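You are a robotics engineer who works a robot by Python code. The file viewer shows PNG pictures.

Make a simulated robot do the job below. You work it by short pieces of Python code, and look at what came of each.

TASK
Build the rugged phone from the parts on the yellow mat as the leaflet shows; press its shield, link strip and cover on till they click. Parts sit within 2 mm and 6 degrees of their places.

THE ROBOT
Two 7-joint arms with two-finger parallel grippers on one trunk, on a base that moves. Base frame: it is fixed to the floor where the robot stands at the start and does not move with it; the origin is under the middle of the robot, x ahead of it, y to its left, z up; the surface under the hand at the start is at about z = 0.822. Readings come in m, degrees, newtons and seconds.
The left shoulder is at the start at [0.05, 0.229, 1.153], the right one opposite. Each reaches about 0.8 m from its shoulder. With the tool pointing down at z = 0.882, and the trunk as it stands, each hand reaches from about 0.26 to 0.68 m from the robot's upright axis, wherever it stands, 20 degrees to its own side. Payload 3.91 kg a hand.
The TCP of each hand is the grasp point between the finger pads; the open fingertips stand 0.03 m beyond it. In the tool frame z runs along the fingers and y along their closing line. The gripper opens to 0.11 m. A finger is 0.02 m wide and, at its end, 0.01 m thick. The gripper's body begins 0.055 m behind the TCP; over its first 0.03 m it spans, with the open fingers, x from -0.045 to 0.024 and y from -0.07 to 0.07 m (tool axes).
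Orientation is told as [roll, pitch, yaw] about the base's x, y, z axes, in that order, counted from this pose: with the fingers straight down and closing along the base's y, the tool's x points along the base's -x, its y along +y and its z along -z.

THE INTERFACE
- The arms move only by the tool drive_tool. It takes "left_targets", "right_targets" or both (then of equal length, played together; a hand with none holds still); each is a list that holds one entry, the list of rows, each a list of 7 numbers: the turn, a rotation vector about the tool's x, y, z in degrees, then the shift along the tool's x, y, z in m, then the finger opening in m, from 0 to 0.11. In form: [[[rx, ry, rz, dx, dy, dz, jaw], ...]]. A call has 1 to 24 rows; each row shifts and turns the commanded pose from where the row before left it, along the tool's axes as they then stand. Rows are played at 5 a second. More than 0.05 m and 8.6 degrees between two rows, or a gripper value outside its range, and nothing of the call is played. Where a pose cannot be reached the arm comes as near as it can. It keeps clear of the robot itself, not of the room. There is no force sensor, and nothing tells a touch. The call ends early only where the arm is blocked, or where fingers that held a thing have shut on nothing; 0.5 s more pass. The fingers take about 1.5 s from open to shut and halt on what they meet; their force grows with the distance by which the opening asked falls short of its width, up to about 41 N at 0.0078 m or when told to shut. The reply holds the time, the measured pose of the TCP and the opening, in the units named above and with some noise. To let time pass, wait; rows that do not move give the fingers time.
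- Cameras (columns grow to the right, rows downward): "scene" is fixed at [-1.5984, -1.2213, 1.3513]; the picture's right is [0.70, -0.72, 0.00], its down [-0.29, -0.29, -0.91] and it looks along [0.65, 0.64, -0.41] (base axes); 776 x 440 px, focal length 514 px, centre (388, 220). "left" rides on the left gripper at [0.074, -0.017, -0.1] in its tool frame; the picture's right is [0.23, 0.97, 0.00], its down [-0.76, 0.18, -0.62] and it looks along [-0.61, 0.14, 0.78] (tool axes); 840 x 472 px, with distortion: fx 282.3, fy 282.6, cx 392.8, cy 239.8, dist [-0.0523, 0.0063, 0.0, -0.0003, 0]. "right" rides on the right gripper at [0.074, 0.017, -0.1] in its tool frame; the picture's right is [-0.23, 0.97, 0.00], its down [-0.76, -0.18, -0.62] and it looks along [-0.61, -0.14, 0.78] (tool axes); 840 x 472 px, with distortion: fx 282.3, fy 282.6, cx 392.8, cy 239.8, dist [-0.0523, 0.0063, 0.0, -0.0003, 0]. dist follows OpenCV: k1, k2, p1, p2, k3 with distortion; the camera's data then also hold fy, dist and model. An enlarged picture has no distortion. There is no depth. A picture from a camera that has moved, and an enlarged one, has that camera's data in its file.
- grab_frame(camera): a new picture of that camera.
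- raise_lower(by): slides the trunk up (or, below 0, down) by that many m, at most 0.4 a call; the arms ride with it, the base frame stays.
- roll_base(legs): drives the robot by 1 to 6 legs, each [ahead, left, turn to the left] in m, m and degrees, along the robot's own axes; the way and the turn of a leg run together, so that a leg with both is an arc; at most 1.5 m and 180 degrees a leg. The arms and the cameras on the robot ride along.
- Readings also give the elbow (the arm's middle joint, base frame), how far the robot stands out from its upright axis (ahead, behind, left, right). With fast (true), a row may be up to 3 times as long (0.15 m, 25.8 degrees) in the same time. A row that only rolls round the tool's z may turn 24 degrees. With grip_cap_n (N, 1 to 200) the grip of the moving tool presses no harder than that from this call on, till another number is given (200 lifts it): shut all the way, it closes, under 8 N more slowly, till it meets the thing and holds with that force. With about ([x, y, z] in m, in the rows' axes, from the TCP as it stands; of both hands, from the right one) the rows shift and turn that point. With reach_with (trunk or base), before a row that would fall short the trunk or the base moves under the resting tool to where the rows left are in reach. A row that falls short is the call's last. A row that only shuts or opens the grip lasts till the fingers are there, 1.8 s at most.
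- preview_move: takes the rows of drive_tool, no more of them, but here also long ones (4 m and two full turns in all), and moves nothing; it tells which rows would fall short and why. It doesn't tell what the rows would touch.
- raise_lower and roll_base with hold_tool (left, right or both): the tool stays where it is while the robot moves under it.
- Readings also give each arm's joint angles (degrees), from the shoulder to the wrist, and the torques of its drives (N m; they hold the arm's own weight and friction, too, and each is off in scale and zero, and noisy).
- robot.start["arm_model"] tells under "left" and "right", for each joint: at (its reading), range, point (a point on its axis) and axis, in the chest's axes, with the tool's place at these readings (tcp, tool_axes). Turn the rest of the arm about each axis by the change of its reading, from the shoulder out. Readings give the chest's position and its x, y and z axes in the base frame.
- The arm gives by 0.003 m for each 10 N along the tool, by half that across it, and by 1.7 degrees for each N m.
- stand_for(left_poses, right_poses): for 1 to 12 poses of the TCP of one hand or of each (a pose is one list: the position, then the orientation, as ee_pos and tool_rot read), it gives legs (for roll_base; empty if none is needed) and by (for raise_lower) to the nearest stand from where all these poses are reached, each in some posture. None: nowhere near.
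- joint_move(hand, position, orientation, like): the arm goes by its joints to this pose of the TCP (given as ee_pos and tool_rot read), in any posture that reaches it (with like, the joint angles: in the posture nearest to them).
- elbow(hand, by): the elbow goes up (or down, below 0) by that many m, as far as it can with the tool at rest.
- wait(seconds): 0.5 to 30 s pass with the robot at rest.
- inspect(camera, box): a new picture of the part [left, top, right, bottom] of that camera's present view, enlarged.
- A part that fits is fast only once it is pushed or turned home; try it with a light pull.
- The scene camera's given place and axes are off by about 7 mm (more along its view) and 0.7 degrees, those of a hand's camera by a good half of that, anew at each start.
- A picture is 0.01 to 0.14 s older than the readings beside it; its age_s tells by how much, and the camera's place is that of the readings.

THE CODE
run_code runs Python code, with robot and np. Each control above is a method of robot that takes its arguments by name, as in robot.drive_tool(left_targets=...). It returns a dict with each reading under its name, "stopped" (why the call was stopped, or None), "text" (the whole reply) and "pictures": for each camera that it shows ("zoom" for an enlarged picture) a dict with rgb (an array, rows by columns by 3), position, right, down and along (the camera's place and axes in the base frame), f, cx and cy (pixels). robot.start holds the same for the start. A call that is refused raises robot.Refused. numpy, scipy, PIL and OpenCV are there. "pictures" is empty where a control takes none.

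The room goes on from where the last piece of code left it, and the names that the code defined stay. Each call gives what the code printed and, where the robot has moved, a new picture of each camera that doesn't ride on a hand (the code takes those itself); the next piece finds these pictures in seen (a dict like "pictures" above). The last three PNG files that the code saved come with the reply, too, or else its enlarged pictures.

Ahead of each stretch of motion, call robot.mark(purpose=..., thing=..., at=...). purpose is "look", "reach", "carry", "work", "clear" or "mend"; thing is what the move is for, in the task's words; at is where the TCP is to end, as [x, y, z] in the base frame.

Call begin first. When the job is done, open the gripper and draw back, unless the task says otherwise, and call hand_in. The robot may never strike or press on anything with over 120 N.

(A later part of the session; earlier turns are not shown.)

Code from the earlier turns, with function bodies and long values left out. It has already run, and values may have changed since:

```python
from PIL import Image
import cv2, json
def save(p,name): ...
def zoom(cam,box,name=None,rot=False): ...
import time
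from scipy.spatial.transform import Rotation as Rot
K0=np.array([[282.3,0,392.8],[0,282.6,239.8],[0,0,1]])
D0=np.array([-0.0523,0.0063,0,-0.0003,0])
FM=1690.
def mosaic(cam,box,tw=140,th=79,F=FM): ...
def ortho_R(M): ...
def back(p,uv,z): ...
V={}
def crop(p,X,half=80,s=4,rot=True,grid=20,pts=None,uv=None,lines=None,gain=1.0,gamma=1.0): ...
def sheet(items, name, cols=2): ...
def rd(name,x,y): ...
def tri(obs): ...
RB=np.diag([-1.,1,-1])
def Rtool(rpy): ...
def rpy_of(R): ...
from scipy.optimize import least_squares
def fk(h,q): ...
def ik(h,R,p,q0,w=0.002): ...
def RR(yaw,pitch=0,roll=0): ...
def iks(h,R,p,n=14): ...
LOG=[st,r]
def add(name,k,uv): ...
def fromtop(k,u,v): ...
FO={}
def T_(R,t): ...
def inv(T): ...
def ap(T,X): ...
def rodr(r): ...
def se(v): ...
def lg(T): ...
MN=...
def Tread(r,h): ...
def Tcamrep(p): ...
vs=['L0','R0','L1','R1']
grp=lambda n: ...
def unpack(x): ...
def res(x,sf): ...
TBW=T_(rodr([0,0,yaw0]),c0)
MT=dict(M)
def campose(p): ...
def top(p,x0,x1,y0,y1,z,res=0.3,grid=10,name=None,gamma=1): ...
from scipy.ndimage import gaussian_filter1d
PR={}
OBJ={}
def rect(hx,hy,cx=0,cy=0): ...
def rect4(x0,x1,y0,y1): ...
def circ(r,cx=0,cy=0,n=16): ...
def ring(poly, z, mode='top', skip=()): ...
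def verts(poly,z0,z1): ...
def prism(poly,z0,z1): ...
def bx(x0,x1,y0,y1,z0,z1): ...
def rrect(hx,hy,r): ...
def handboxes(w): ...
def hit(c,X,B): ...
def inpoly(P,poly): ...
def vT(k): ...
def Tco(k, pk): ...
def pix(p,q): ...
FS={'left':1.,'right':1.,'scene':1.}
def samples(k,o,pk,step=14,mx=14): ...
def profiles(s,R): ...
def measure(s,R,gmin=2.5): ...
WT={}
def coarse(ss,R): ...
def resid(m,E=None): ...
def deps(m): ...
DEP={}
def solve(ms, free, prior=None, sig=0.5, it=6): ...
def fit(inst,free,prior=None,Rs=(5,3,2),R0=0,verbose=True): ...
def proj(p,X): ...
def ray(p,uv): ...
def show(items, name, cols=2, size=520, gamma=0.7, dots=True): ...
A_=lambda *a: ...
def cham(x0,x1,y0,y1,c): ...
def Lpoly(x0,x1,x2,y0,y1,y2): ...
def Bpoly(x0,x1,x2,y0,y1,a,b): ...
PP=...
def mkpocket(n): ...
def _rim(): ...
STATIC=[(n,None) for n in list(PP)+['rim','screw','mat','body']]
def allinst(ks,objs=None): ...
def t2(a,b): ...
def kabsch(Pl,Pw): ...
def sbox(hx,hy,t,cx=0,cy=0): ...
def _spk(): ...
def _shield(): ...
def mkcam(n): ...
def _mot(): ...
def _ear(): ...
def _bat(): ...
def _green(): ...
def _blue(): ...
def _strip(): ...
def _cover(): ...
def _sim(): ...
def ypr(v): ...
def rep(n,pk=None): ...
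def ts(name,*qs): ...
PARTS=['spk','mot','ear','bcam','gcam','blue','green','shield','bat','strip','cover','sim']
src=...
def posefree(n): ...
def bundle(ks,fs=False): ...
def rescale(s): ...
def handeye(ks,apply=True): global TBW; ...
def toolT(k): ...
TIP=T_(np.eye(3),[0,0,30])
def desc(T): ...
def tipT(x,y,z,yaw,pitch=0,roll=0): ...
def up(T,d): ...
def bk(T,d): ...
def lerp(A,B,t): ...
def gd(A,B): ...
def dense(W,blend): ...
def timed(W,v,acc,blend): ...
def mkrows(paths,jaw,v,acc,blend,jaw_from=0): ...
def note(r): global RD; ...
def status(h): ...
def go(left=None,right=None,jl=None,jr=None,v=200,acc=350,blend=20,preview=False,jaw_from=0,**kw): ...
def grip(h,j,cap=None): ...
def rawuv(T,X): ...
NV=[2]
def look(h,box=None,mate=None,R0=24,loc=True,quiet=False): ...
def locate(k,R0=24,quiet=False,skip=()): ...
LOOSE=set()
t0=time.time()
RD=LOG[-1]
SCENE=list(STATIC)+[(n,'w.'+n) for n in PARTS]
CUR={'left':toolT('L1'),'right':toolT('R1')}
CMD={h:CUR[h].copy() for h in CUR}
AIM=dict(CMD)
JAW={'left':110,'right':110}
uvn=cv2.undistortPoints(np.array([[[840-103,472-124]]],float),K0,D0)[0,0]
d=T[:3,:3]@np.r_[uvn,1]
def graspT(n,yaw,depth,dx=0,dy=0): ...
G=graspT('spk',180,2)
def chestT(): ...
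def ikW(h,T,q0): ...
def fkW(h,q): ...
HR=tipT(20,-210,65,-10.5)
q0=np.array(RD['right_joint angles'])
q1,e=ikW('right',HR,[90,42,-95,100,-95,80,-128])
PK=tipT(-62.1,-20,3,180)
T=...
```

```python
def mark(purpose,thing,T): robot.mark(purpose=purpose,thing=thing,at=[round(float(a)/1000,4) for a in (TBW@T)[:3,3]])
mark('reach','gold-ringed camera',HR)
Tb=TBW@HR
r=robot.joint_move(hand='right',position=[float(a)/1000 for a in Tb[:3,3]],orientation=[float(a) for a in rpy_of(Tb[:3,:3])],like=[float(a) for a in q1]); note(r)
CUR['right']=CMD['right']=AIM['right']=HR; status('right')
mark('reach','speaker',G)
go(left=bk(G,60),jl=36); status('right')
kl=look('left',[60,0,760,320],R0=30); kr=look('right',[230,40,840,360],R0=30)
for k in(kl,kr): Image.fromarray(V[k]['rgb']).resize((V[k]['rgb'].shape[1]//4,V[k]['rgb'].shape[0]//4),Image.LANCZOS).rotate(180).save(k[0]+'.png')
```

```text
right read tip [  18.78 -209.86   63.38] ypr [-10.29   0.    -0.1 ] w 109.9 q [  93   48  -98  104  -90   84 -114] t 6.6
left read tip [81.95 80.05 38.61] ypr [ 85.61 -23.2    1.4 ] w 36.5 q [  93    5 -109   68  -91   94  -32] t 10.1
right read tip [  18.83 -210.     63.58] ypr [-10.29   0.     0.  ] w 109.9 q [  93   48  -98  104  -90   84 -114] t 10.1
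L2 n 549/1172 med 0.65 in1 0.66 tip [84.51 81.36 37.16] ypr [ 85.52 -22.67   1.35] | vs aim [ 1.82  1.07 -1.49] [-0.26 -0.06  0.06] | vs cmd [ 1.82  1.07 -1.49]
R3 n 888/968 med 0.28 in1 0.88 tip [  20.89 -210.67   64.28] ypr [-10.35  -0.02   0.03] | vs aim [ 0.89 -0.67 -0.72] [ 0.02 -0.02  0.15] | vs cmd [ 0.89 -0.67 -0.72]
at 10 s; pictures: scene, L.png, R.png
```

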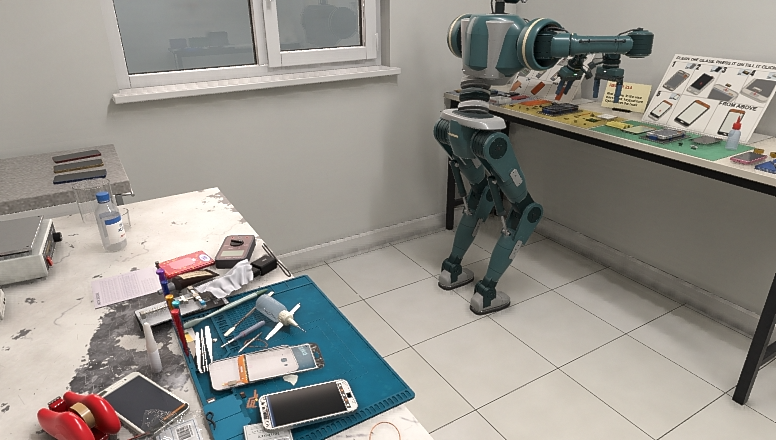

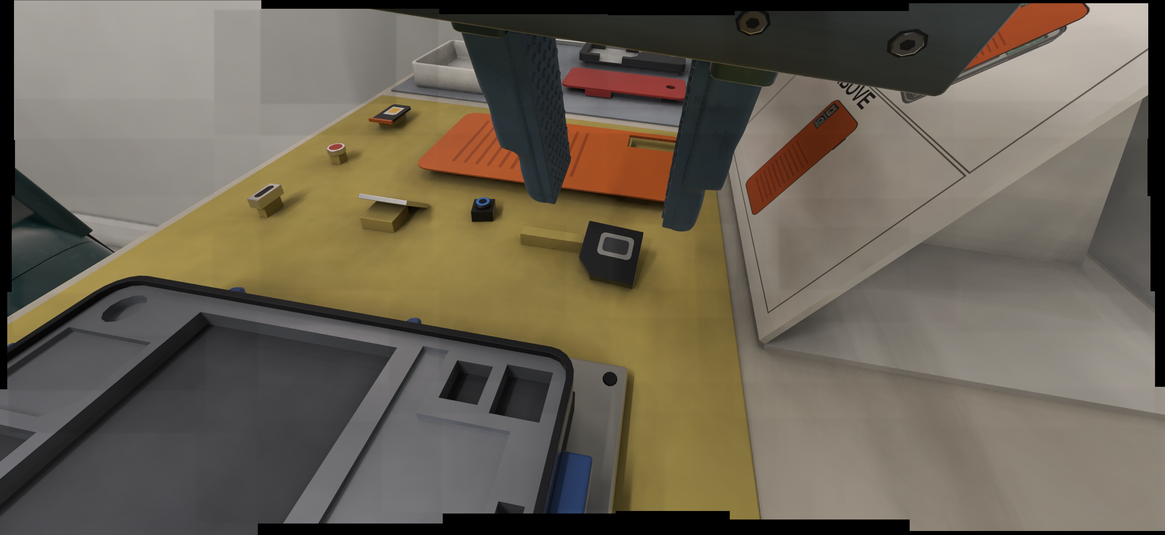

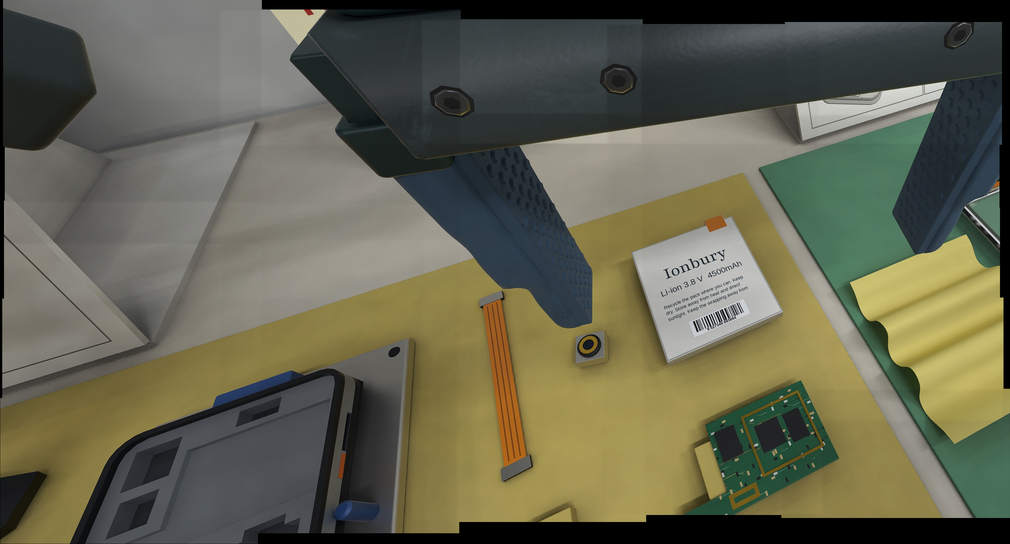

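```python
locate('L2',0); locate('L2',0); locate('R3',0)
KS=vs+['L2','R3']; bundle(KS); bundle(KS); handeye(KS); print(np.round(handeye.r,2))
locate('L2',0); locate('R3',0)
for n in PARTS: rep(n)
show([('L2',PR['w.spk'][3:],30),('L2',[60,20,0],35),('L2',[-50,20,0],45),('L2',[-20,120,-20],45),('R3',[55,-25,0],55),('L2',[-95,150,-15],45)],'a',3,(600,500))
```

```text
L2 n 531/1172 med 0.54 in1 0.72 tip [84.51 81.26 37.31] ypr [ 85.52 -22.78   1.35] | vs aim [ 1.83  0.97 -1.33] [-0.15 -0.07  0.06] | vs cmd [ 1.83  0.97 -1.33]
L2 n 572/1175 med 0.58 in1 0.72 tip [84.53 81.09 37.48] ypr [ 85.5  -22.92   1.35] | vs aim [ 1.84  0.8  -1.16] [-0.01 -0.08  0.04] | vs cmd [ 1.84  0.8  -1.16]
R3 n 890/968 med 0.28 in1 0.88 tip [  20.89 -210.67   64.28] ypr [-10.35  -0.02   0.03] | vs aim [ 0.89 -0.67 -0.72] [ 0.02 -0.02  0.15] | vs cmd [ 0.89 -0.67 -0.72]
fit n 5919/6650 med 0.17 in1 0.94
fit n 5930/6654 med 0.16 in1 0.95
L [-0.04 -0.32 -0.05  0.39 -2.16 -1.44] R [-0.09  0.04  0.05  2.17 -2.62  2.59] W [ -14.39  605.86 -142.04  845.41] scale% -0.238+-0.069 [ 9.62  0.43 -0.38  0.55]
rms [0.06 0.05 0.06 1.05 0.53 0.62 0.03 0.06 0.03 0.6  0.82 0.52] fing [ 0.2  1.5  0.4  1.6  1.4 -1.7 -0.   0.8  0.3  1.   0.1 -0.7 -0.9 -0.1 -0.5 -1.3]
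[[ 0.08 -0.1  -0.1  -1.06 -0.27  0.28  0.03 -0.09  0.01 -0.68 -0.63  0.03]
 [ 0.03 -0.03 -0.02  0.28 -0.33  0.48 -0.    0.08  0.01  0.46  0.51 -0.45]
 [-0.11  0.05  0.01 -0.42  0.82 -0.53  0.01  0.06  0.03  0.5  -0.76  0.24]
 [ 0.02 -0.05 -0.02  0.21  0.35  0.16 -0.01 -0.02 -0.03 -0.46  1.47  0.42]
 [-0.03 -0.03 -0.08  1.74  0.54  0.14 -0.08  0.03 -0.05 -0.43 -0.12 -0.95]
 [ 0.01 -0.03 -0.06  1.47 -0.65  1.28  0.01  0.    0.04 -0.93 -0.77 -0.54]]
L2 n 682/1180 med 0.16 in1 0.90 tip [84.25 80.96 37.56] ypr [ 85.52 -23.18   1.36] | vs aim [ 1.57  0.67 -1.08] [ 0.25 -0.09  0.07] | vs cmd [ 1.57  0.67 -1.08]
R3 n 902/967 med 0.13 in1 0.98 tip [  21.05 -210.27   63.67] ypr [-10.37  -0.03   0.03] | vs aim [ 1.05 -0.27 -1.33] [ 0.02 -0.03  0.13] | vs cmd [ 1.05 -0.27 -1.33]
spk pos [ 82.75 102.59 -14.52] ypr [-94.38  23.24  -1.38] dim [12.97 13.36  7.    5.72 -3.22  2.02  5.88  8.01  0.49]
mot pos [-95.08 154.99 -14.4 ] ypr [0. 0. 0.] dim [4.75 3.39 3.57]
ear pos [-95.02 105.05 -12.54] ypr [-0.25 -0.66  0.54] dim [2.99 6.93 5.47 1.55 3.58]
bcam pos [ 10.94 126.   -18.28] ypr [13.88 -0.48  0.72] dim [5.43 6.67 3.49 2.01 2.76]
gcam pos [  54.81 -135.2   -18.48] ypr [-10.73  -0.15  -0.24] dim [6.89 6.68 4.43 2.63 2.75]
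blue pos [ -75.97 -157.68  -20.51] ypr [13.24 14.97  0.41] dim [14.21 11.    5.11  0.01  8.53 -0.08  2.83  6.17]
green pos [ -19.41 -190.52  -16.99] ypr [ 0.05 -0.02  0.26] dim [ 17.5   33.49  -9.46  14.52   0.79   1.7  -16.31  12.5   14.52   1.09 -13.44   8.53   2.56   6.06]
shield pos [-33.77 118.56 -16.42] ypr [-91.19 -41.8    0.6 ] dim [11.72 12.95  2.3   7.13  9.03  0.58]
bat pos [  63.83 -198.94  -12.85] ypr [ 1.22 -0.1   0.56] dim [ 33.63  30.95   5.43  28.14  37.19 -25.6  -14.48   0.76]
strip pos [ 61.16 -92.18 -23.03] ypr [3.96 0.05 0.24] dim [45.02  2.51  5.98  1.98  4.47 -0.32  0.  ]
cover pos [ 38.66 187.98 -16.  ] ypr [ 0.57 -0.05  0.07] dim [80.95 39.01  0.84 42.57 75.59 16.47 33.52]
sim pos [-93.73 210.46 -16.48] ypr [ 0.18 -1.27 -0.03] dim [ 7.7  12.96  1.92 -0.01  8.46  1.72  0.94  1.37 -4.3   4.78 -4.34  8.27  0.46]
at 10 s; pictures: a.png
```

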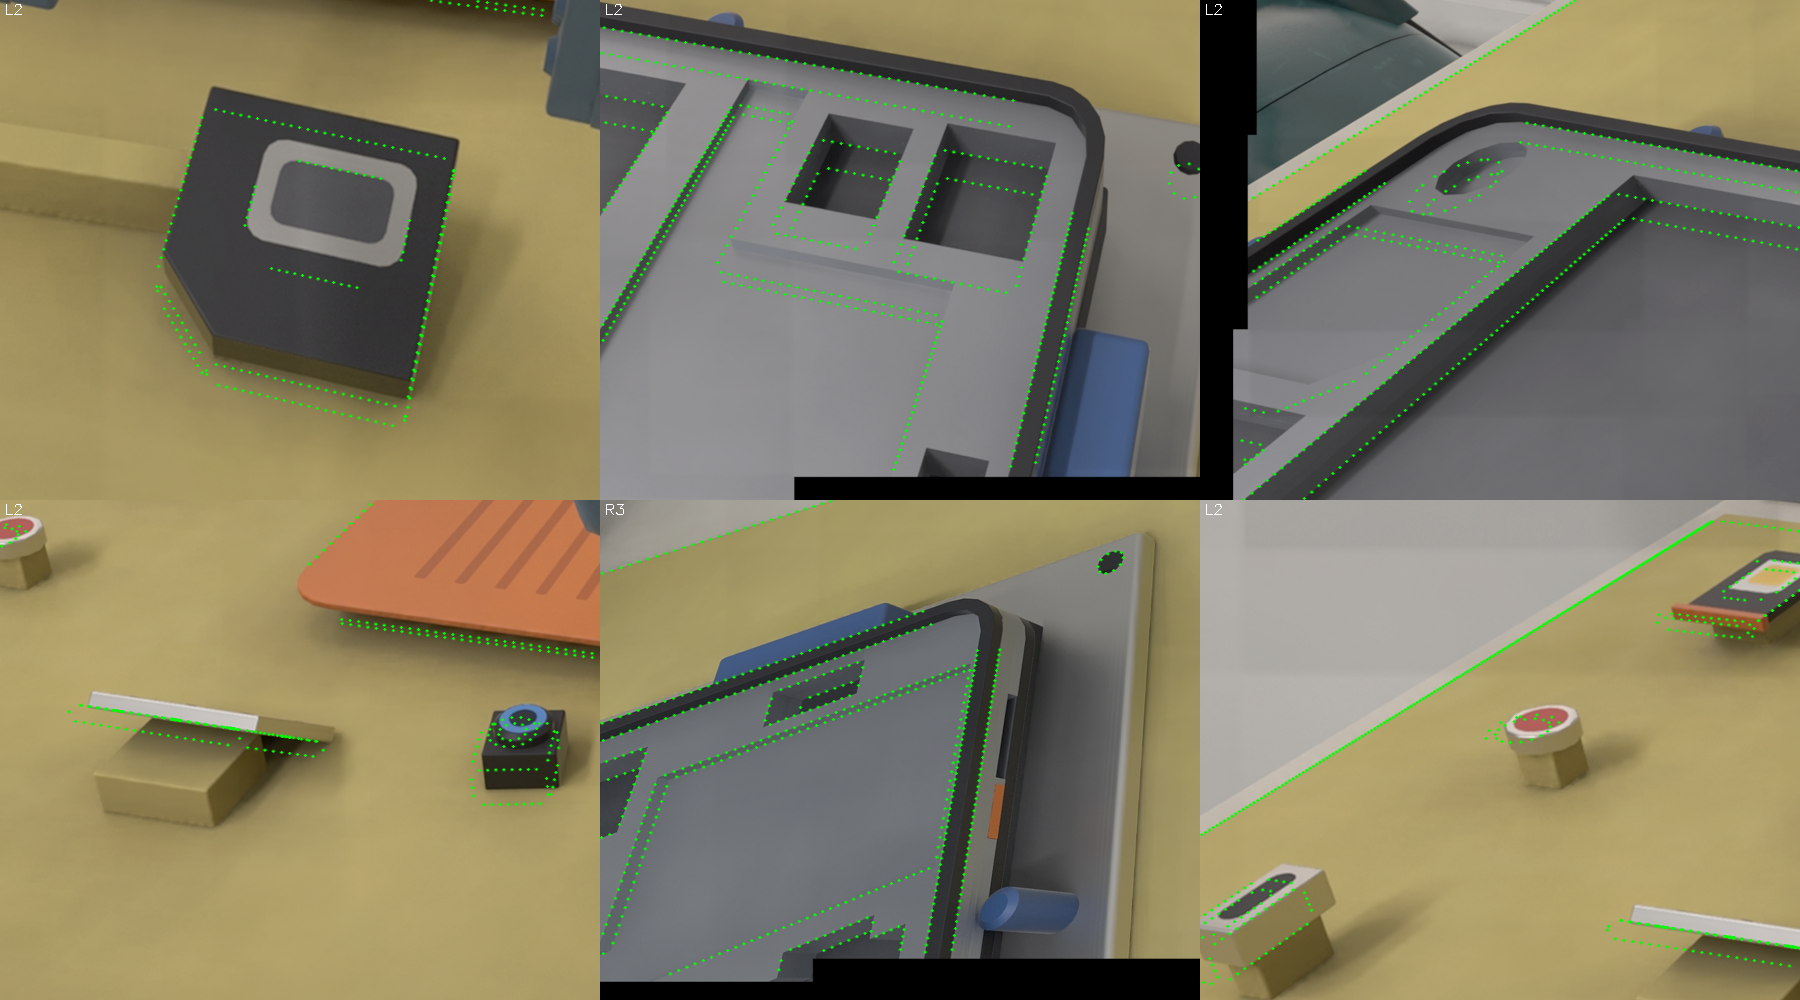

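```python
src=r'''
def coarse3(inst,key,Rmm=6,step=0.4):
    ss=[s for s in(samples(*i) for i in inst) if s is not None]
    g1=np.arange(-Rmm,Rmm+1e-6,step); G=np.stack(np.meshgrid(g1,g1,g1),-1).reshape(-1,3).astype(np.float32); sc=np.zeros(len(G))
    for s in ss:
        s['q']=s['uv']; J=[]
        for i in range(3):
            PR[key][3+i]+=0.01; J.append(resid(s)/0.01); PR[key][3+i]-=0.01
        J=np.array(J,np.float32).T; R=int(np.abs(J).sum(1).max()*Rmm)+2
        off,g=profiles(s,R); g=gaussian_filter1d(np.sqrt(np.clip(g-1,0,25)),max(2,step*np.linalg.norm(J,axis=1).mean()*0.8),axis=1)
        j=np.clip(np.round((J@G.T-off[0])*2).astype(np.int32),0,len(off)-1); sc+=np.take_along_axis(g,j,1).sum(0)*WT.get(s['o'],1)
    d=G[sc.argmax()]; PR[key][3:]+=d
    if key.startswith('v.'): V[key[2:]]['T']=vT(key[2:])
    return d
def locate(k,R0=5,quiet=False,skip=()):
    h=V[k]['cam']; inst=[i for i in allinst([k]) if (i[2] is None or i[2][0]!='@') and i[1] not in skip and i[1] not in LOOSE]
    if R0: coarse3(inst,'v.'+k,min(R0,6),0.4)
    out=fit(inst,{'v.'+k:None},Rs=(7,4,2.5,2),verbose=False); CUR[h]=toolT(k)
    print(k,out,desc(CUR[h]),'| vs aim',np.round((CUR[h]@TIP-AIM[h]@TIP)[:3,3],2),np.round(lg(CUR[h]@inv(AIM[h]))[:3],2),'| vs cmd',np.round((CUR[h]@TIP-CMD[h]@TIP)[:3,3],2))
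def refit(n,ks,Rs=(5,3,2,2),dims=True):
    d0=PR[n].copy(); inst=[i for i in allinst(ks,[n]) if i[2]=='w.'+n]
    fit(inst,{'w.'+n:posefree(n),**({n:None} if dims else {})},prior=lambda:(PR[n]-d0)*0.5,Rs=Rs); rep(n)
'''
open('lib4.py','w').write(src); exec(src)
locate('L2',6)
PR['sim'][3]=1.5; PR['blue'][3]=1.0; PR['strip'][6]=0.5; PR['cover'][2]=1.2
for n in PARTS: refit(n,KS)
bundle(KS); bundle(KS); handeye(KS); print(np.round(handeye.r,2))
locate('L2',0); locate('R3',0)
for n in list(PP)+['screw','mat','rim']: print(n,np.round(PR[n],2))
show([('L2',PR['w.spk'][3:],30),('L2',[60,20,0],35),('L2',[-50,20,0],45),('L2',[-20,120,-20],45),('R3',PR['w.green'][3:],45),('L2',[-95,150,-15],45)],'a',3,(600,500))
```

```text
L2 n 1090/1134 med 0.31 in1 0.92 tip [84.21 77.48 37.48] ypr [ 85.54 -23.18   1.39] | vs aim [ 1.52 -2.81 -1.17] [ 0.26 -0.06  0.09] | vs cmd [ 1.52 -2.81 -1.17]
fit n 300/301 med 0.17 in1 0.98
spk pos [ 82.77 102.61 -14.56] ypr [-94.37  22.96  -1.7 ] dim [12.98 13.42  6.94  5.63 -2.99  2.03  5.64  8.08  0.36]
fit n 88/88 med 0.13 in1 0.99
mot pos [-95.03 155.06 -14.55] ypr [0. 0. 0.] dim [4.71 3.39 3.58]
fit n 137/139 med 0.26 in1 0.93
ear pos [-95.03 105.03 -12.47] ypr [-0.22 -0.43  0.27] dim [2.96 6.88 5.51 1.56 3.55]
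fit n 201/203 med 0.19 in1 0.98
bcam pos [ 10.97 126.02 -18.33] ypr [14.54 -0.14  0.78] dim [5.44 6.61 3.46 2.02 2.69]
fit n 261/269 med 0.19 in1 0.98
gcam pos [  54.81 -135.2   -18.48] ypr [-10.72  -0.15  -0.24] dim [6.89 6.68 4.43 2.63 2.75]
fit n 166/166 med 0.19 in1 0.96
blue pos [ -75.97 -157.68  -20.51] ypr [13.24 14.98  0.42] dim [14.21 11.    5.11  0.01  8.53 -0.08  2.83  6.17]
fit n 759/818 med 0.33 in1 0.87
green pos [ -19.35 -190.48  -17.4 ] ypr [-0.03  0.21 -0.28] dim [ 17.56  33.57  -9.47  14.56   0.19   1.7  -16.54  12.52  14.39   1.08 -13.47   8.48   2.57   6.07]
fit n 314/317 med 0.26 in1 0.90
shield pos [-33.78 118.53 -16.42] ypr [-91.06 -41.05   0.69] dim [11.38 12.97  2.18  7.02  9.    0.56]
fit n 437/440 med 0.21 in1 0.95
bat pos [  63.83 -198.94  -12.85] ypr [ 1.22 -0.1   0.56] dim [ 33.63  30.95   5.43  28.14  37.19 -25.6  -14.48   0.76]
fit n 365/366 med 0.12 in1 0.98
strip pos [ 61.16 -92.18 -23.03] ypr [3.96 0.05 0.24] dim [45.02  2.51  5.98  1.98  4.47 -0.32  0.  ]
fit n 403/410 med 0.18 in1 0.97
cover pos [ 38.63 187.94 -15.94] ypr [ 0.57 -0.04  0.12] dim [80.95 38.98  0.95 42.52 75.58 16.49 33.47]
fit n 219/231 med 0.08 in1 0.98
sim pos [-93.5  210.42 -16.21] ypr [0.02 0.02 0.07] dim [ 7.44 12.92  1.64  1.73  8.48  1.68  0.74  1.72 -4.54  4.56 -4.28  8.33  0.17]
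fit n 6399/6667 med 0.15 in1 0.96
fit n 6413/6668 med 0.15 in1 0.96
L [-0.03 -0.25 -0.11  0.31 -2.11 -1.9 ] R [-0.09  0.1  -0.01  2.06 -2.6   2.51] W [ -14.29  605.65 -141.11  845.73] scale% 0.041+-0.069 [ 9.64 -0.23 -0.23  1.03]
rms [0.06 0.05 0.05 0.96 1.   0.79 0.02 0.07 0.03 0.72 0.96 0.58] fing [ 1.5  1.6  1.3  1.6 -1.5 -1.  -2.9  1.3  0.1 -0.1 -0.3 -1.3 -1.3  0.6 -1.2 -0.2]
[[ 0.06 -0.09 -0.09 -1.4   0.44  0.43  0.01 -0.08  0.02 -0.45 -0.45 -0.09]
 [ 0.03 -0.03 -0.01  0.31  0.14  0.78  0.    0.07  0.03  0.5   0.29 -0.61]
 [-0.13  0.08  0.02 -0.36  1.72 -0.44 -0.01  0.09  0.03  1.01 -0.5   0.09]
 [ 0.02 -0.04 -0.01  0.49  0.98  0.48 -0.   -0.02 -0.02 -0.32  1.41  0.28]
 [-0.01  0.02 -0.04  0.7  -1.36  0.15 -0.05  0.08 -0.01 -0.64 -1.64 -1.02]
 [ 0.01 -0.03 -0.06  1.61  0.18  1.58  0.    0.01  0.05 -1.04 -0.56 -0.71]]
L2 n 1157/1196 med 0.12 in1 0.97 tip [84.25 77.87 37.25] ypr [ 85.44 -23.19   1.42] | vs aim [ 1.57 -2.42 -1.4 ] [ 0.26 -0.04  0.01] | vs cmd [ 1.57 -2.42 -1.4 ]
R3 n 817/831 med 0.12 in1 0.98 tip [  21.02 -210.32   63.66] ypr [-10.48  -0.02   0.02] | vs aim [ 1.02 -0.32 -1.34] [ 0.01 -0.02  0.02] | vs cmd [ 1.02 -0.32 -1.34]
pG [59.8  74.33 17.77 32.28  6.01]
pC [44.3  55.82 19.27 30.78  6.01]
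pE [ 69.81  76.32 -15.27  -0.74   6.01]
pM [ 31.79  40.33  67.33 -34.27  14.3   33.3    1.99]
pB [-44.25  24.3   27.81 -31.27  31.29 -26.28 -13.74   6.  ]
pU [-76.33 -47.75  -3.29  19.29   5.18   2.02]
pK [-75.27 -48.75 -33.76  -6.26   7.15   5.97]
pV [-68.01  27.99   5.08   3.55]
screw [ 91.36  45.32 -19.03   2.55]
mat [-132.16  140.07 -253.97  254.27  -25.51]
rim [80.94 38.92 78.89 36.89  2.47 -0.12  0.   -0.01]
at 10 s; pictures: a.png
```

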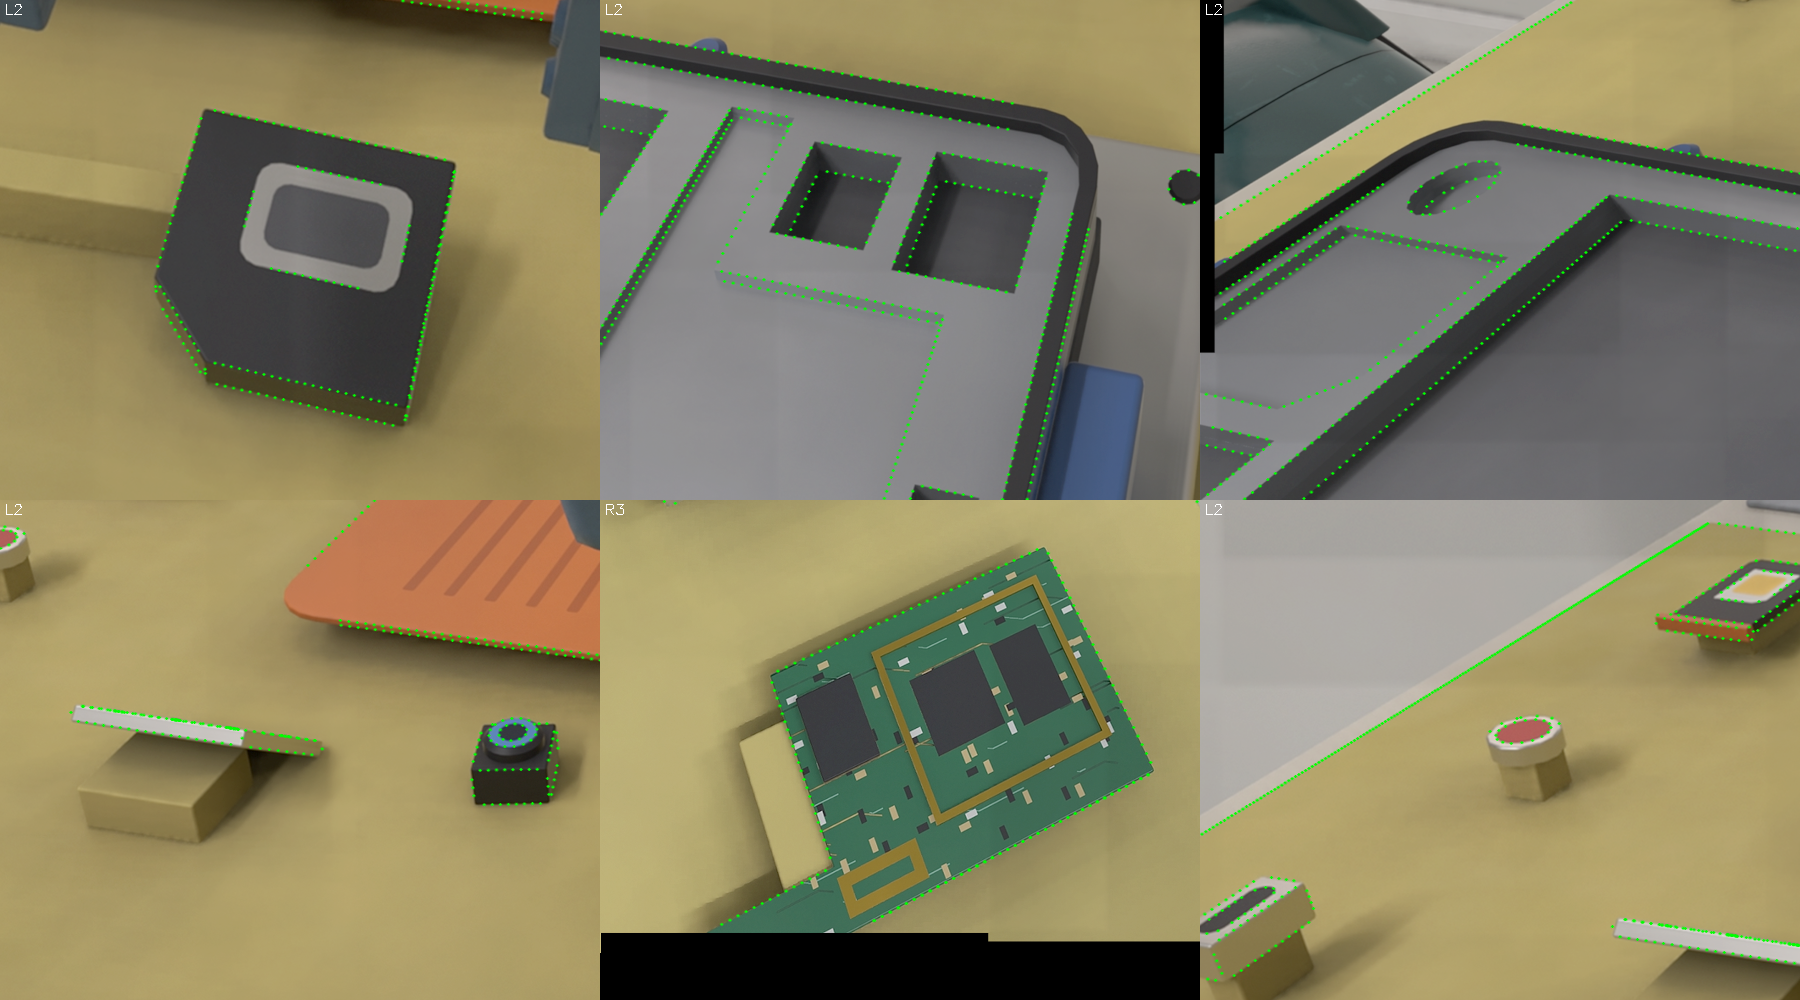

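```python
def fixscale():
    nom=dict(pG=(67,25),pC=(50,25),pE=(73,-8),pK=(-62,-20),pU=(-62,8))
    A=np.array([[PR[n][:2].mean(),PR[n][2:4].mean()] for n in nom]); B=np.array(list(nom.values()),float)
    a=A-A.mean(0);b=B-B.mean(0); s=(a*b).sum()/(a*a).sum(); print('scale',s,np.round(A*s-B,3).ravel()); rescale(s)
fixscale()
PR['fing']=A_(9.6,0,30)   # half width, inset of the pad's face, tip
def mkfing(n,w):
    PR[n]=A_(w)
    def f():
        hw,dy,z=PR['fing']; y=PR[n][0]/2+dy; E=[]
        for s in(1,-1):
            nin=[0,-s,0]
            E.append(np.r_[hw-1,s*y,z,-hw+1,s*y,z,nin,nin,0]); E.append(np.r_[hw,s*(y+.7),z,hw,s*(y+2.8),z,1,0,0,1,0,0,0]); E.append(np.r_[-hw,s*y,z-1,-hw,s*y,z-5,nin,nin,0])
        return np.array(E),[],None
    OBJ[n]=f; DEP[n]=('fing',)
def fingview(k,w):
    kk='F'+k; h=V[k]['cam']; V[kk]={a:V[k][a] for a in('rgb','f','cx','cy','cam')}; mkfing('fing'+k,w)
    V[kk].update(scene=[('fing'+k,'m.'+h)],hands=[],T=np.eye(4),w=w); PR['v.'+kk]=np.zeros(6); return kk
for h in MT: PR['m.'+h]=lg(inv(MT[h]))
FV=[fingview('Lf',110.1),fingview('Rf',109.9),fingview('L2',36.5)]
def showf(ks,name,hm=14):
    show([(k,ap(se(PR['m.'+V[k]['cam']]),[0,s*V[k]['w']/2,28]),hm) for k in ks for s in(1,-1)],name,4,(450,560),gamma=0.6)
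showf(FV,'a',12)
```

```text
scale 0.9993313731194088 [ 0.019  0.009  0.026  0.005  0.013  0.004  0.032  0.004  0.006 -0.005]
at 10 s; pictures: a.png
```

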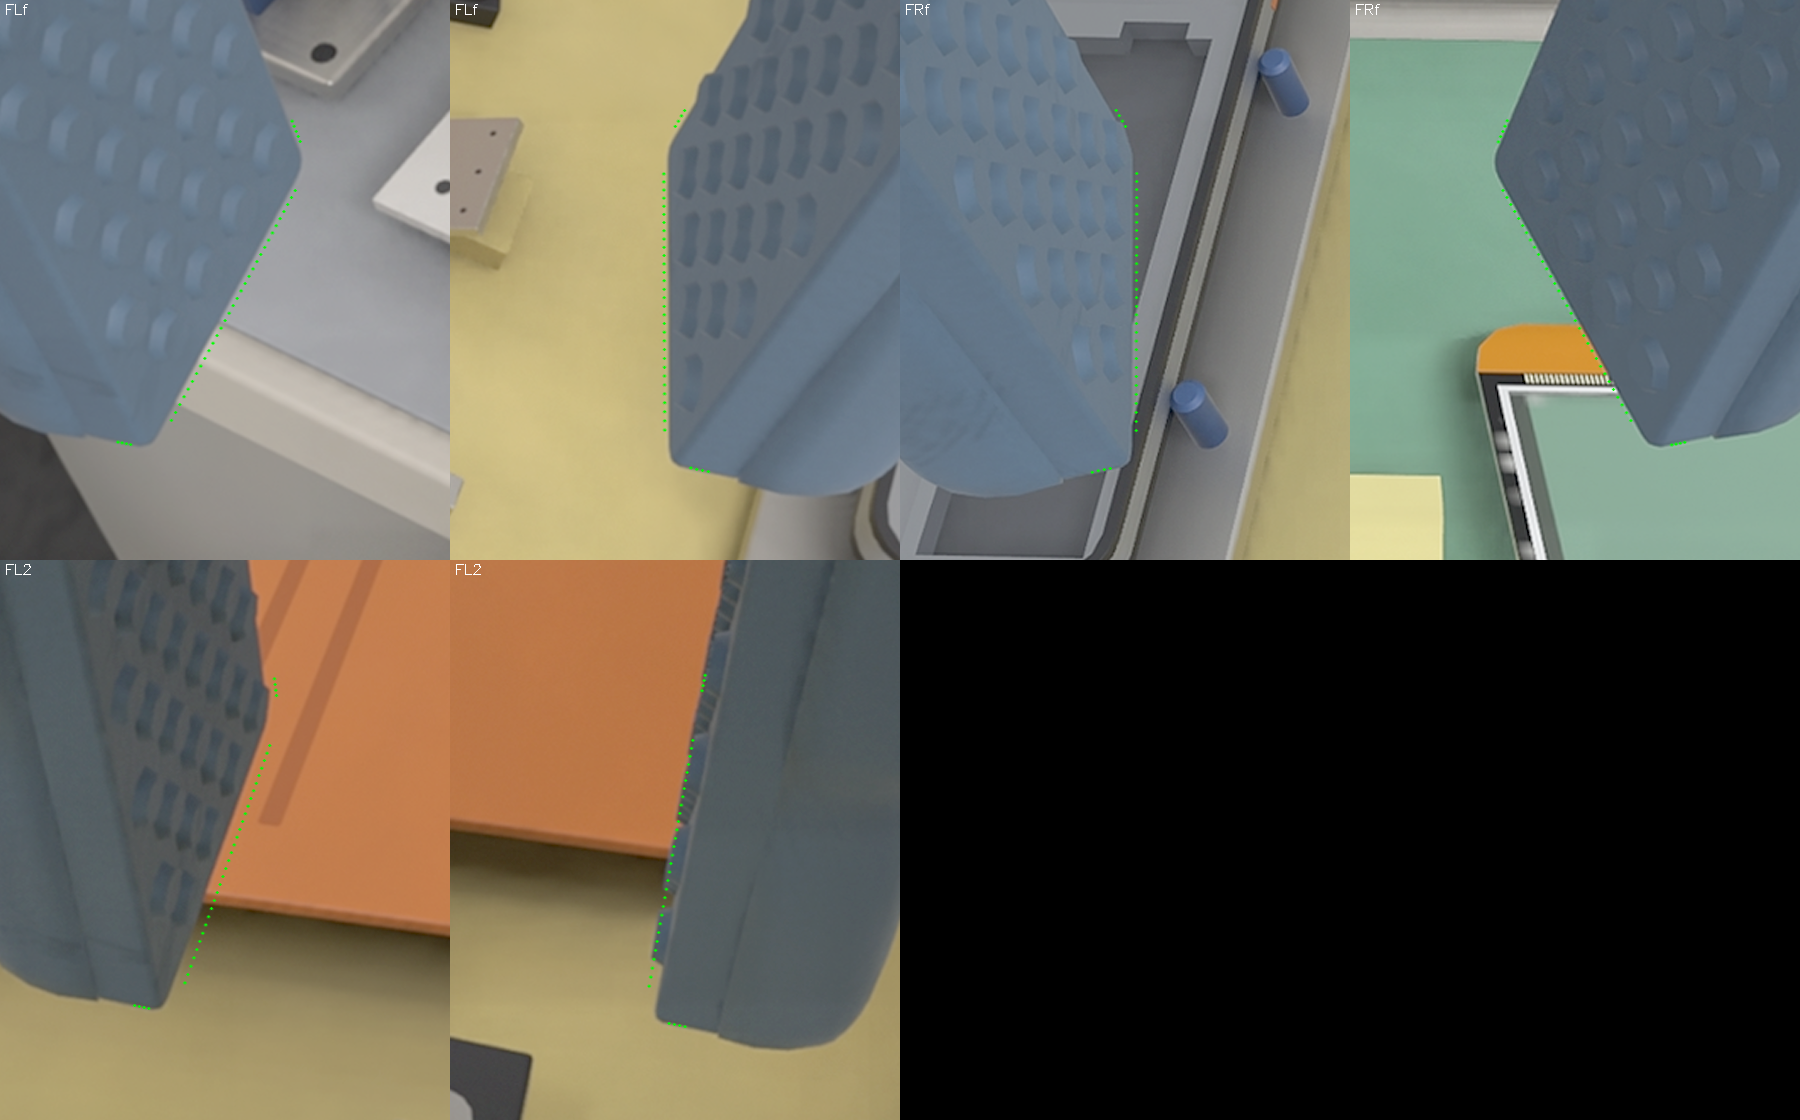

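```python
def sceneview(k,box=(528,62,640,126)):
    p=zoom('scene',box); p=dict(p); p['rgb']=np.ascontiguousarray(p['rgb']).astype(np.uint8); p['cam']='scene'; V[k]=p
    T=vT('S1') if 'v.S1' in PR else inv(TBW)@Tcamrep(p)
    PR['v.'+k]=lg(T); p['T']=T; p['scene']=[s for s in SCENE if not(s[1] and s[1][0]=='@')]; p['hands']=[(inv(CUR[h])@T,RD[h+'_width']*1000) for h in CUR]
    return k
sceneview('S1'); print(V['S1']['f'])
inst=allinst(['S1'],['rim','pB','pK','pG','pC','bat','cover','spk','bcam','screw','strip','green'])
ss=[s for s in(samples(*i) for i in inst) if s is not None]; sh=coarse(ss,70); print(sh)
T=vT('S1'); dep=ap(inv(T),[0,0,0])[2]; T=T@T_(rodr(np.degrees([sh[1]/V['S1']['f'],-sh[0]/V['S1']['f']/1.15,0])),[0,0,0]); PR['v.S1']=lg(T); V['S1']['T']=T
ss=[s for s in(samples(*i) for i in inst) if s is not None]; sh=coarse(ss,12); print(sh)
T=T@T_(np.eye(3),-np.r_[sh,0]*dep/V['S1']['f']); PR['v.S1']=lg(T); V['S1']['T']=T; v0=PR['v.S1'].copy()
V['S1']['hands']=[(inv(CUR[h])@T,RD[h+'_width']*1000) for h in CUR]
fit(inst,{'v.S1':None},prior=lambda:(PR['v.S1']-v0)/np.r_[.7,.7,.7,8,8,8],Rs=(3,2,1.5,1.5))
CUR['left']=toolT('L2'); CUR['right']=toolT('R3')
def fingerlines(T,w,dy=0.5,th=3.5):
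    o=[]
    for s in(1,-1):
        y=s*(w/2+dy); y2=s*(w/2+dy+th); o.append(ap(T,[[9.7,y,20],[9.7,y,30],[-9.7,y,30],[-9.7,y,20]])); o.append(ap(T,[[9.7,y,30],[9.7,y2,30],[-9.7,y2,30],[-9.7,y,30]]))
    return o
show([('S1',[20,-60,10],260,fingerlines(CUR['left'],36.5)+fingerlines(CUR['right'],110))],'a',1,(1500,850))
it=[]
for h,w in(('left',36.5),('right',110)):
    for s in(1,-1): it.append(('S1',ap(CUR[h],[0,s*(w/2+3),28]),20,fingerlines(CUR[h],w)))
show(it+[i[:3] for i in it],'b',4,420,dots=False)
```

```text
3537.2
[ 32. -24.]
[-7.  4.]
fit n 242/247 med 0.31 in1 0.91
at 10 s; pictures: a.png, b.png
```

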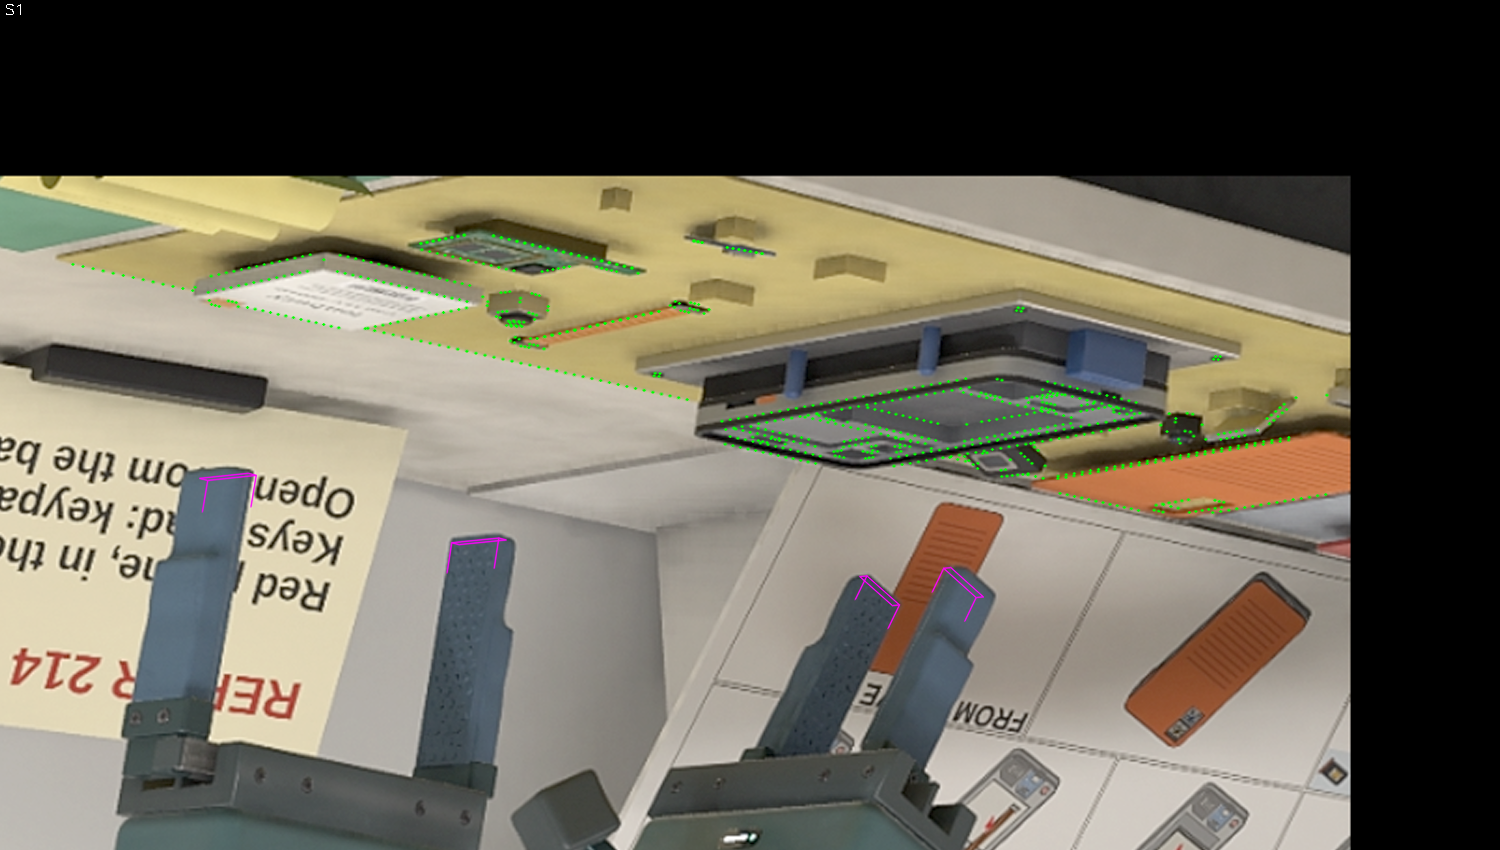

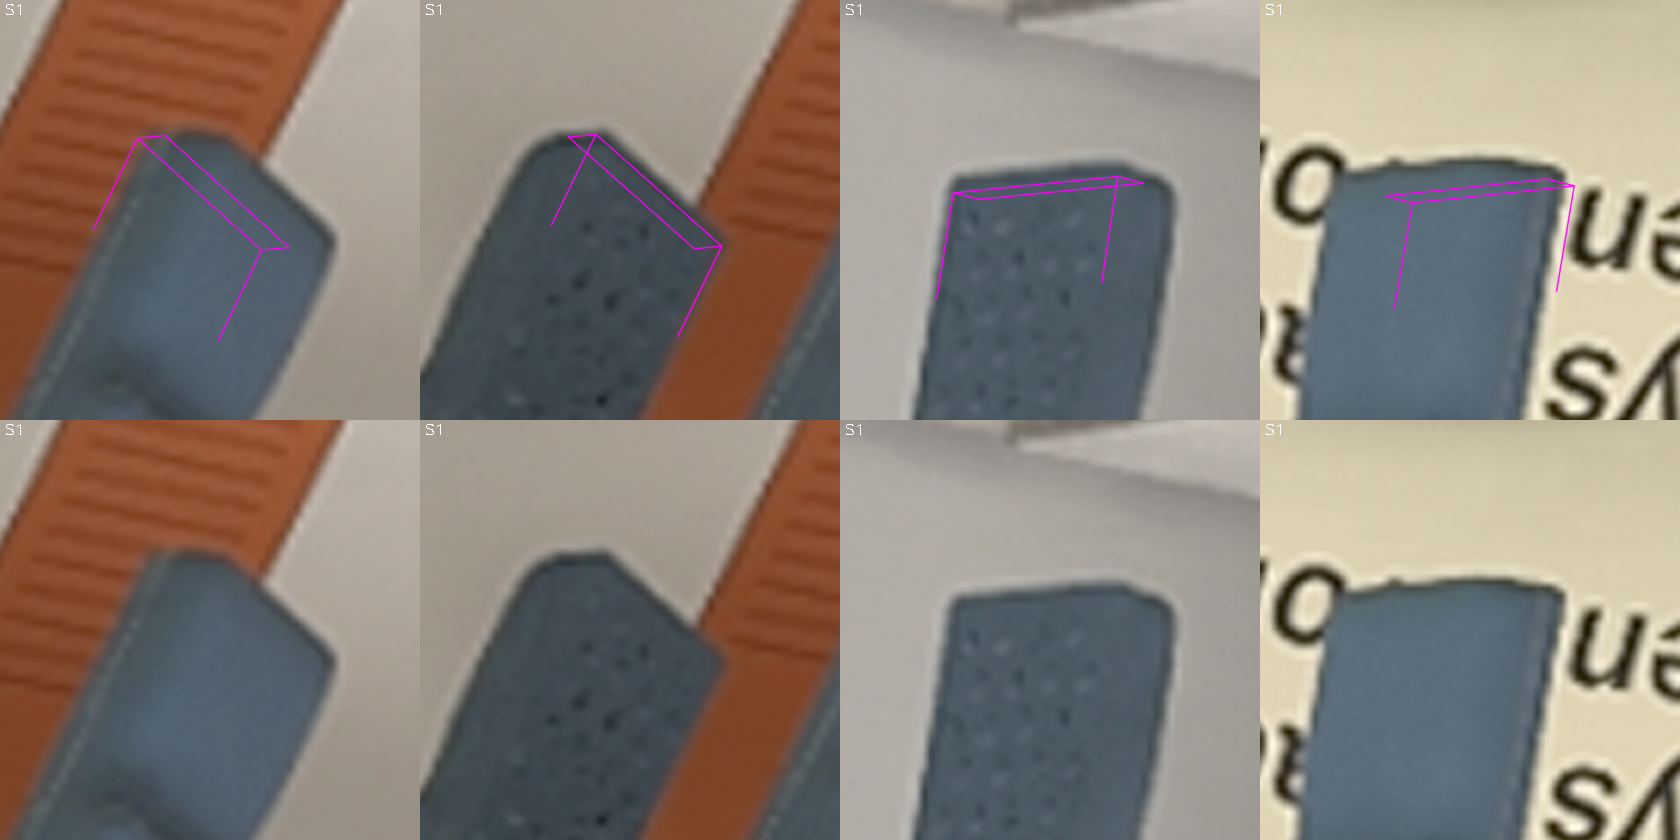

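```python
src=r'''
def mkfing(n,w,h):
    PR[n]=A_(w); c=MT[h][:3,3].copy()
    def sil(a,b,out,r):
        d=(b-a)/np.linalg.norm(b-a); nn=np.cross(d,a-c); nn/=np.linalg.norm(nn); nn*=np.sign(nn@out); v=(c-a)/np.linalg.norm(c-a)
        return np.r_[a+r*nn,b+r*nn,v,v,0]
    def f():
        hw,dy,z,r=PR['fing']; y=PR[n][0]/2+dy; E=[]
        for s in(1,-1):
            gap=w/2-s*c[1]
            if gap>22:
                E.append(sil(A_(hw-1,s*(y+r),z-r),A_(-hw+1,s*(y+r),z-r),A_(0,-s,1),r))
                if gap>45: E.append(sil(A_(-hw+r,s*(y+r),z-1),A_(-hw+r,s*(y+r),z-12),A_(-1,-s,0),r))
            elif gap>-1: E.append(sil(A_(hw-.8,s*(y+r),z-r),A_(hw-2.4,s*(y+r),z-r),A_(0,-s,1),r))
            E.append(sil(A_(hw-r,s*(y+.7),z-r),A_(hw-r,s*(y+2.8),z-r),A_(1,0,1),r))
        return np.array(E),[],None
    OBJ[n]=f; DEP[n]=('fing',)
def fingview(k,w):
    kk='F'+k; h=V[k]['cam']; V[kk]={a:V[k][a] for a in('rgb','f','cx','cy','cam')}; mkfing('fing'+k,w,h)
    V[kk].update(scene=[('fing'+k,'m.'+h)],hands=[],T=np.eye(4),w=w); PR['v.'+kk]=np.zeros(6); return kk
def fitfing():
    def pri():
        return np.r_[np.concatenate([lg(se(PR['m.'+h])@MROT[h])[:3]/0.04 for h in MT]),[(PR['fing'+k[1:]][0]-V[k]['w'])/0.07 for k in FV]]
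    fit(allinst(FV),{'m.left':None,'m.right':None,'fing':[0,1],**{'fing'+k[1:]:None for k in FV}},pri,Rs=(9,5,3,2))
    for h in MT: MT[h]=inv(se(PR['m.'+h])); print(h,np.round(lg(inv(MN[h])@MT[h]),2),np.round(MT[h][:3,3],2))
    print(PR['fing'],[PR['fing'+k[1:]][0].round(2) for k in FV])
    for k in V:
        if k[0] in 'LR' and 'hands' in V[k]: V[k]['hands'][0]=(MT[V[k]['cam']],V[k]['hands'][0][1])
'''
open('lib5.py','w').write(src); exec(src)
PR['fing']=A_(9.8,0.3,30,0.5); MROT={h:MT[h].copy() for h in MT}
for h in MT: print(MT[h][:3,3])
FV=[fingview('Lf',110.0),fingview('Rf',110.0),fingview('L2',36.4)]
fitfing(); showf(FV,'a',12)
CUR['left']=toolT('L2'); CUR['right']=toolT('R3')
it=[]
for h,w in(('left',36.5),('right',110)):
    print(desc(CUR[h]))
    for s in(1,-1): it.append(('S1',ap(CUR[h],[0,s*(w/2+3),28]),20,fingerlines(CUR[h],w,PR['fing'][1])))
show(it,'b',4,420,dots=False)
print([(l['left_width'],l['right_width']) for l in LOG])
```

```text
[  76.5308  -16.8388 -100.1668]
[ 73.6923  18.6144 -96.4133]
fit n 79/79 med 0.06 in1 1.00
left [-0.03 -0.26 -0.11  0.32 -1.84 -3.54] [  77.32  -17.02 -101.63]
right [-0.09  0.1  -0.    2.02 -2.24  0.48] [ 74.65  18.8  -98.23]
[ 9.8713  0.7481 30.      0.5   ] [np.float64(110.0), np.float64(110.0), np.float64(36.4)]
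tip [84.08 79.21 36.14] ypr [ 85.44 -23.19   1.42]
tip [  21.97 -210.55   61.72] ypr [-10.46  -0.02   0.01]
[(0.1101, 0.1099), (0.1101, 0.1099), (0.1101, 0.1099), (0.0365, 0.1099)]
at 10 s; pictures: a.png, b.png
```

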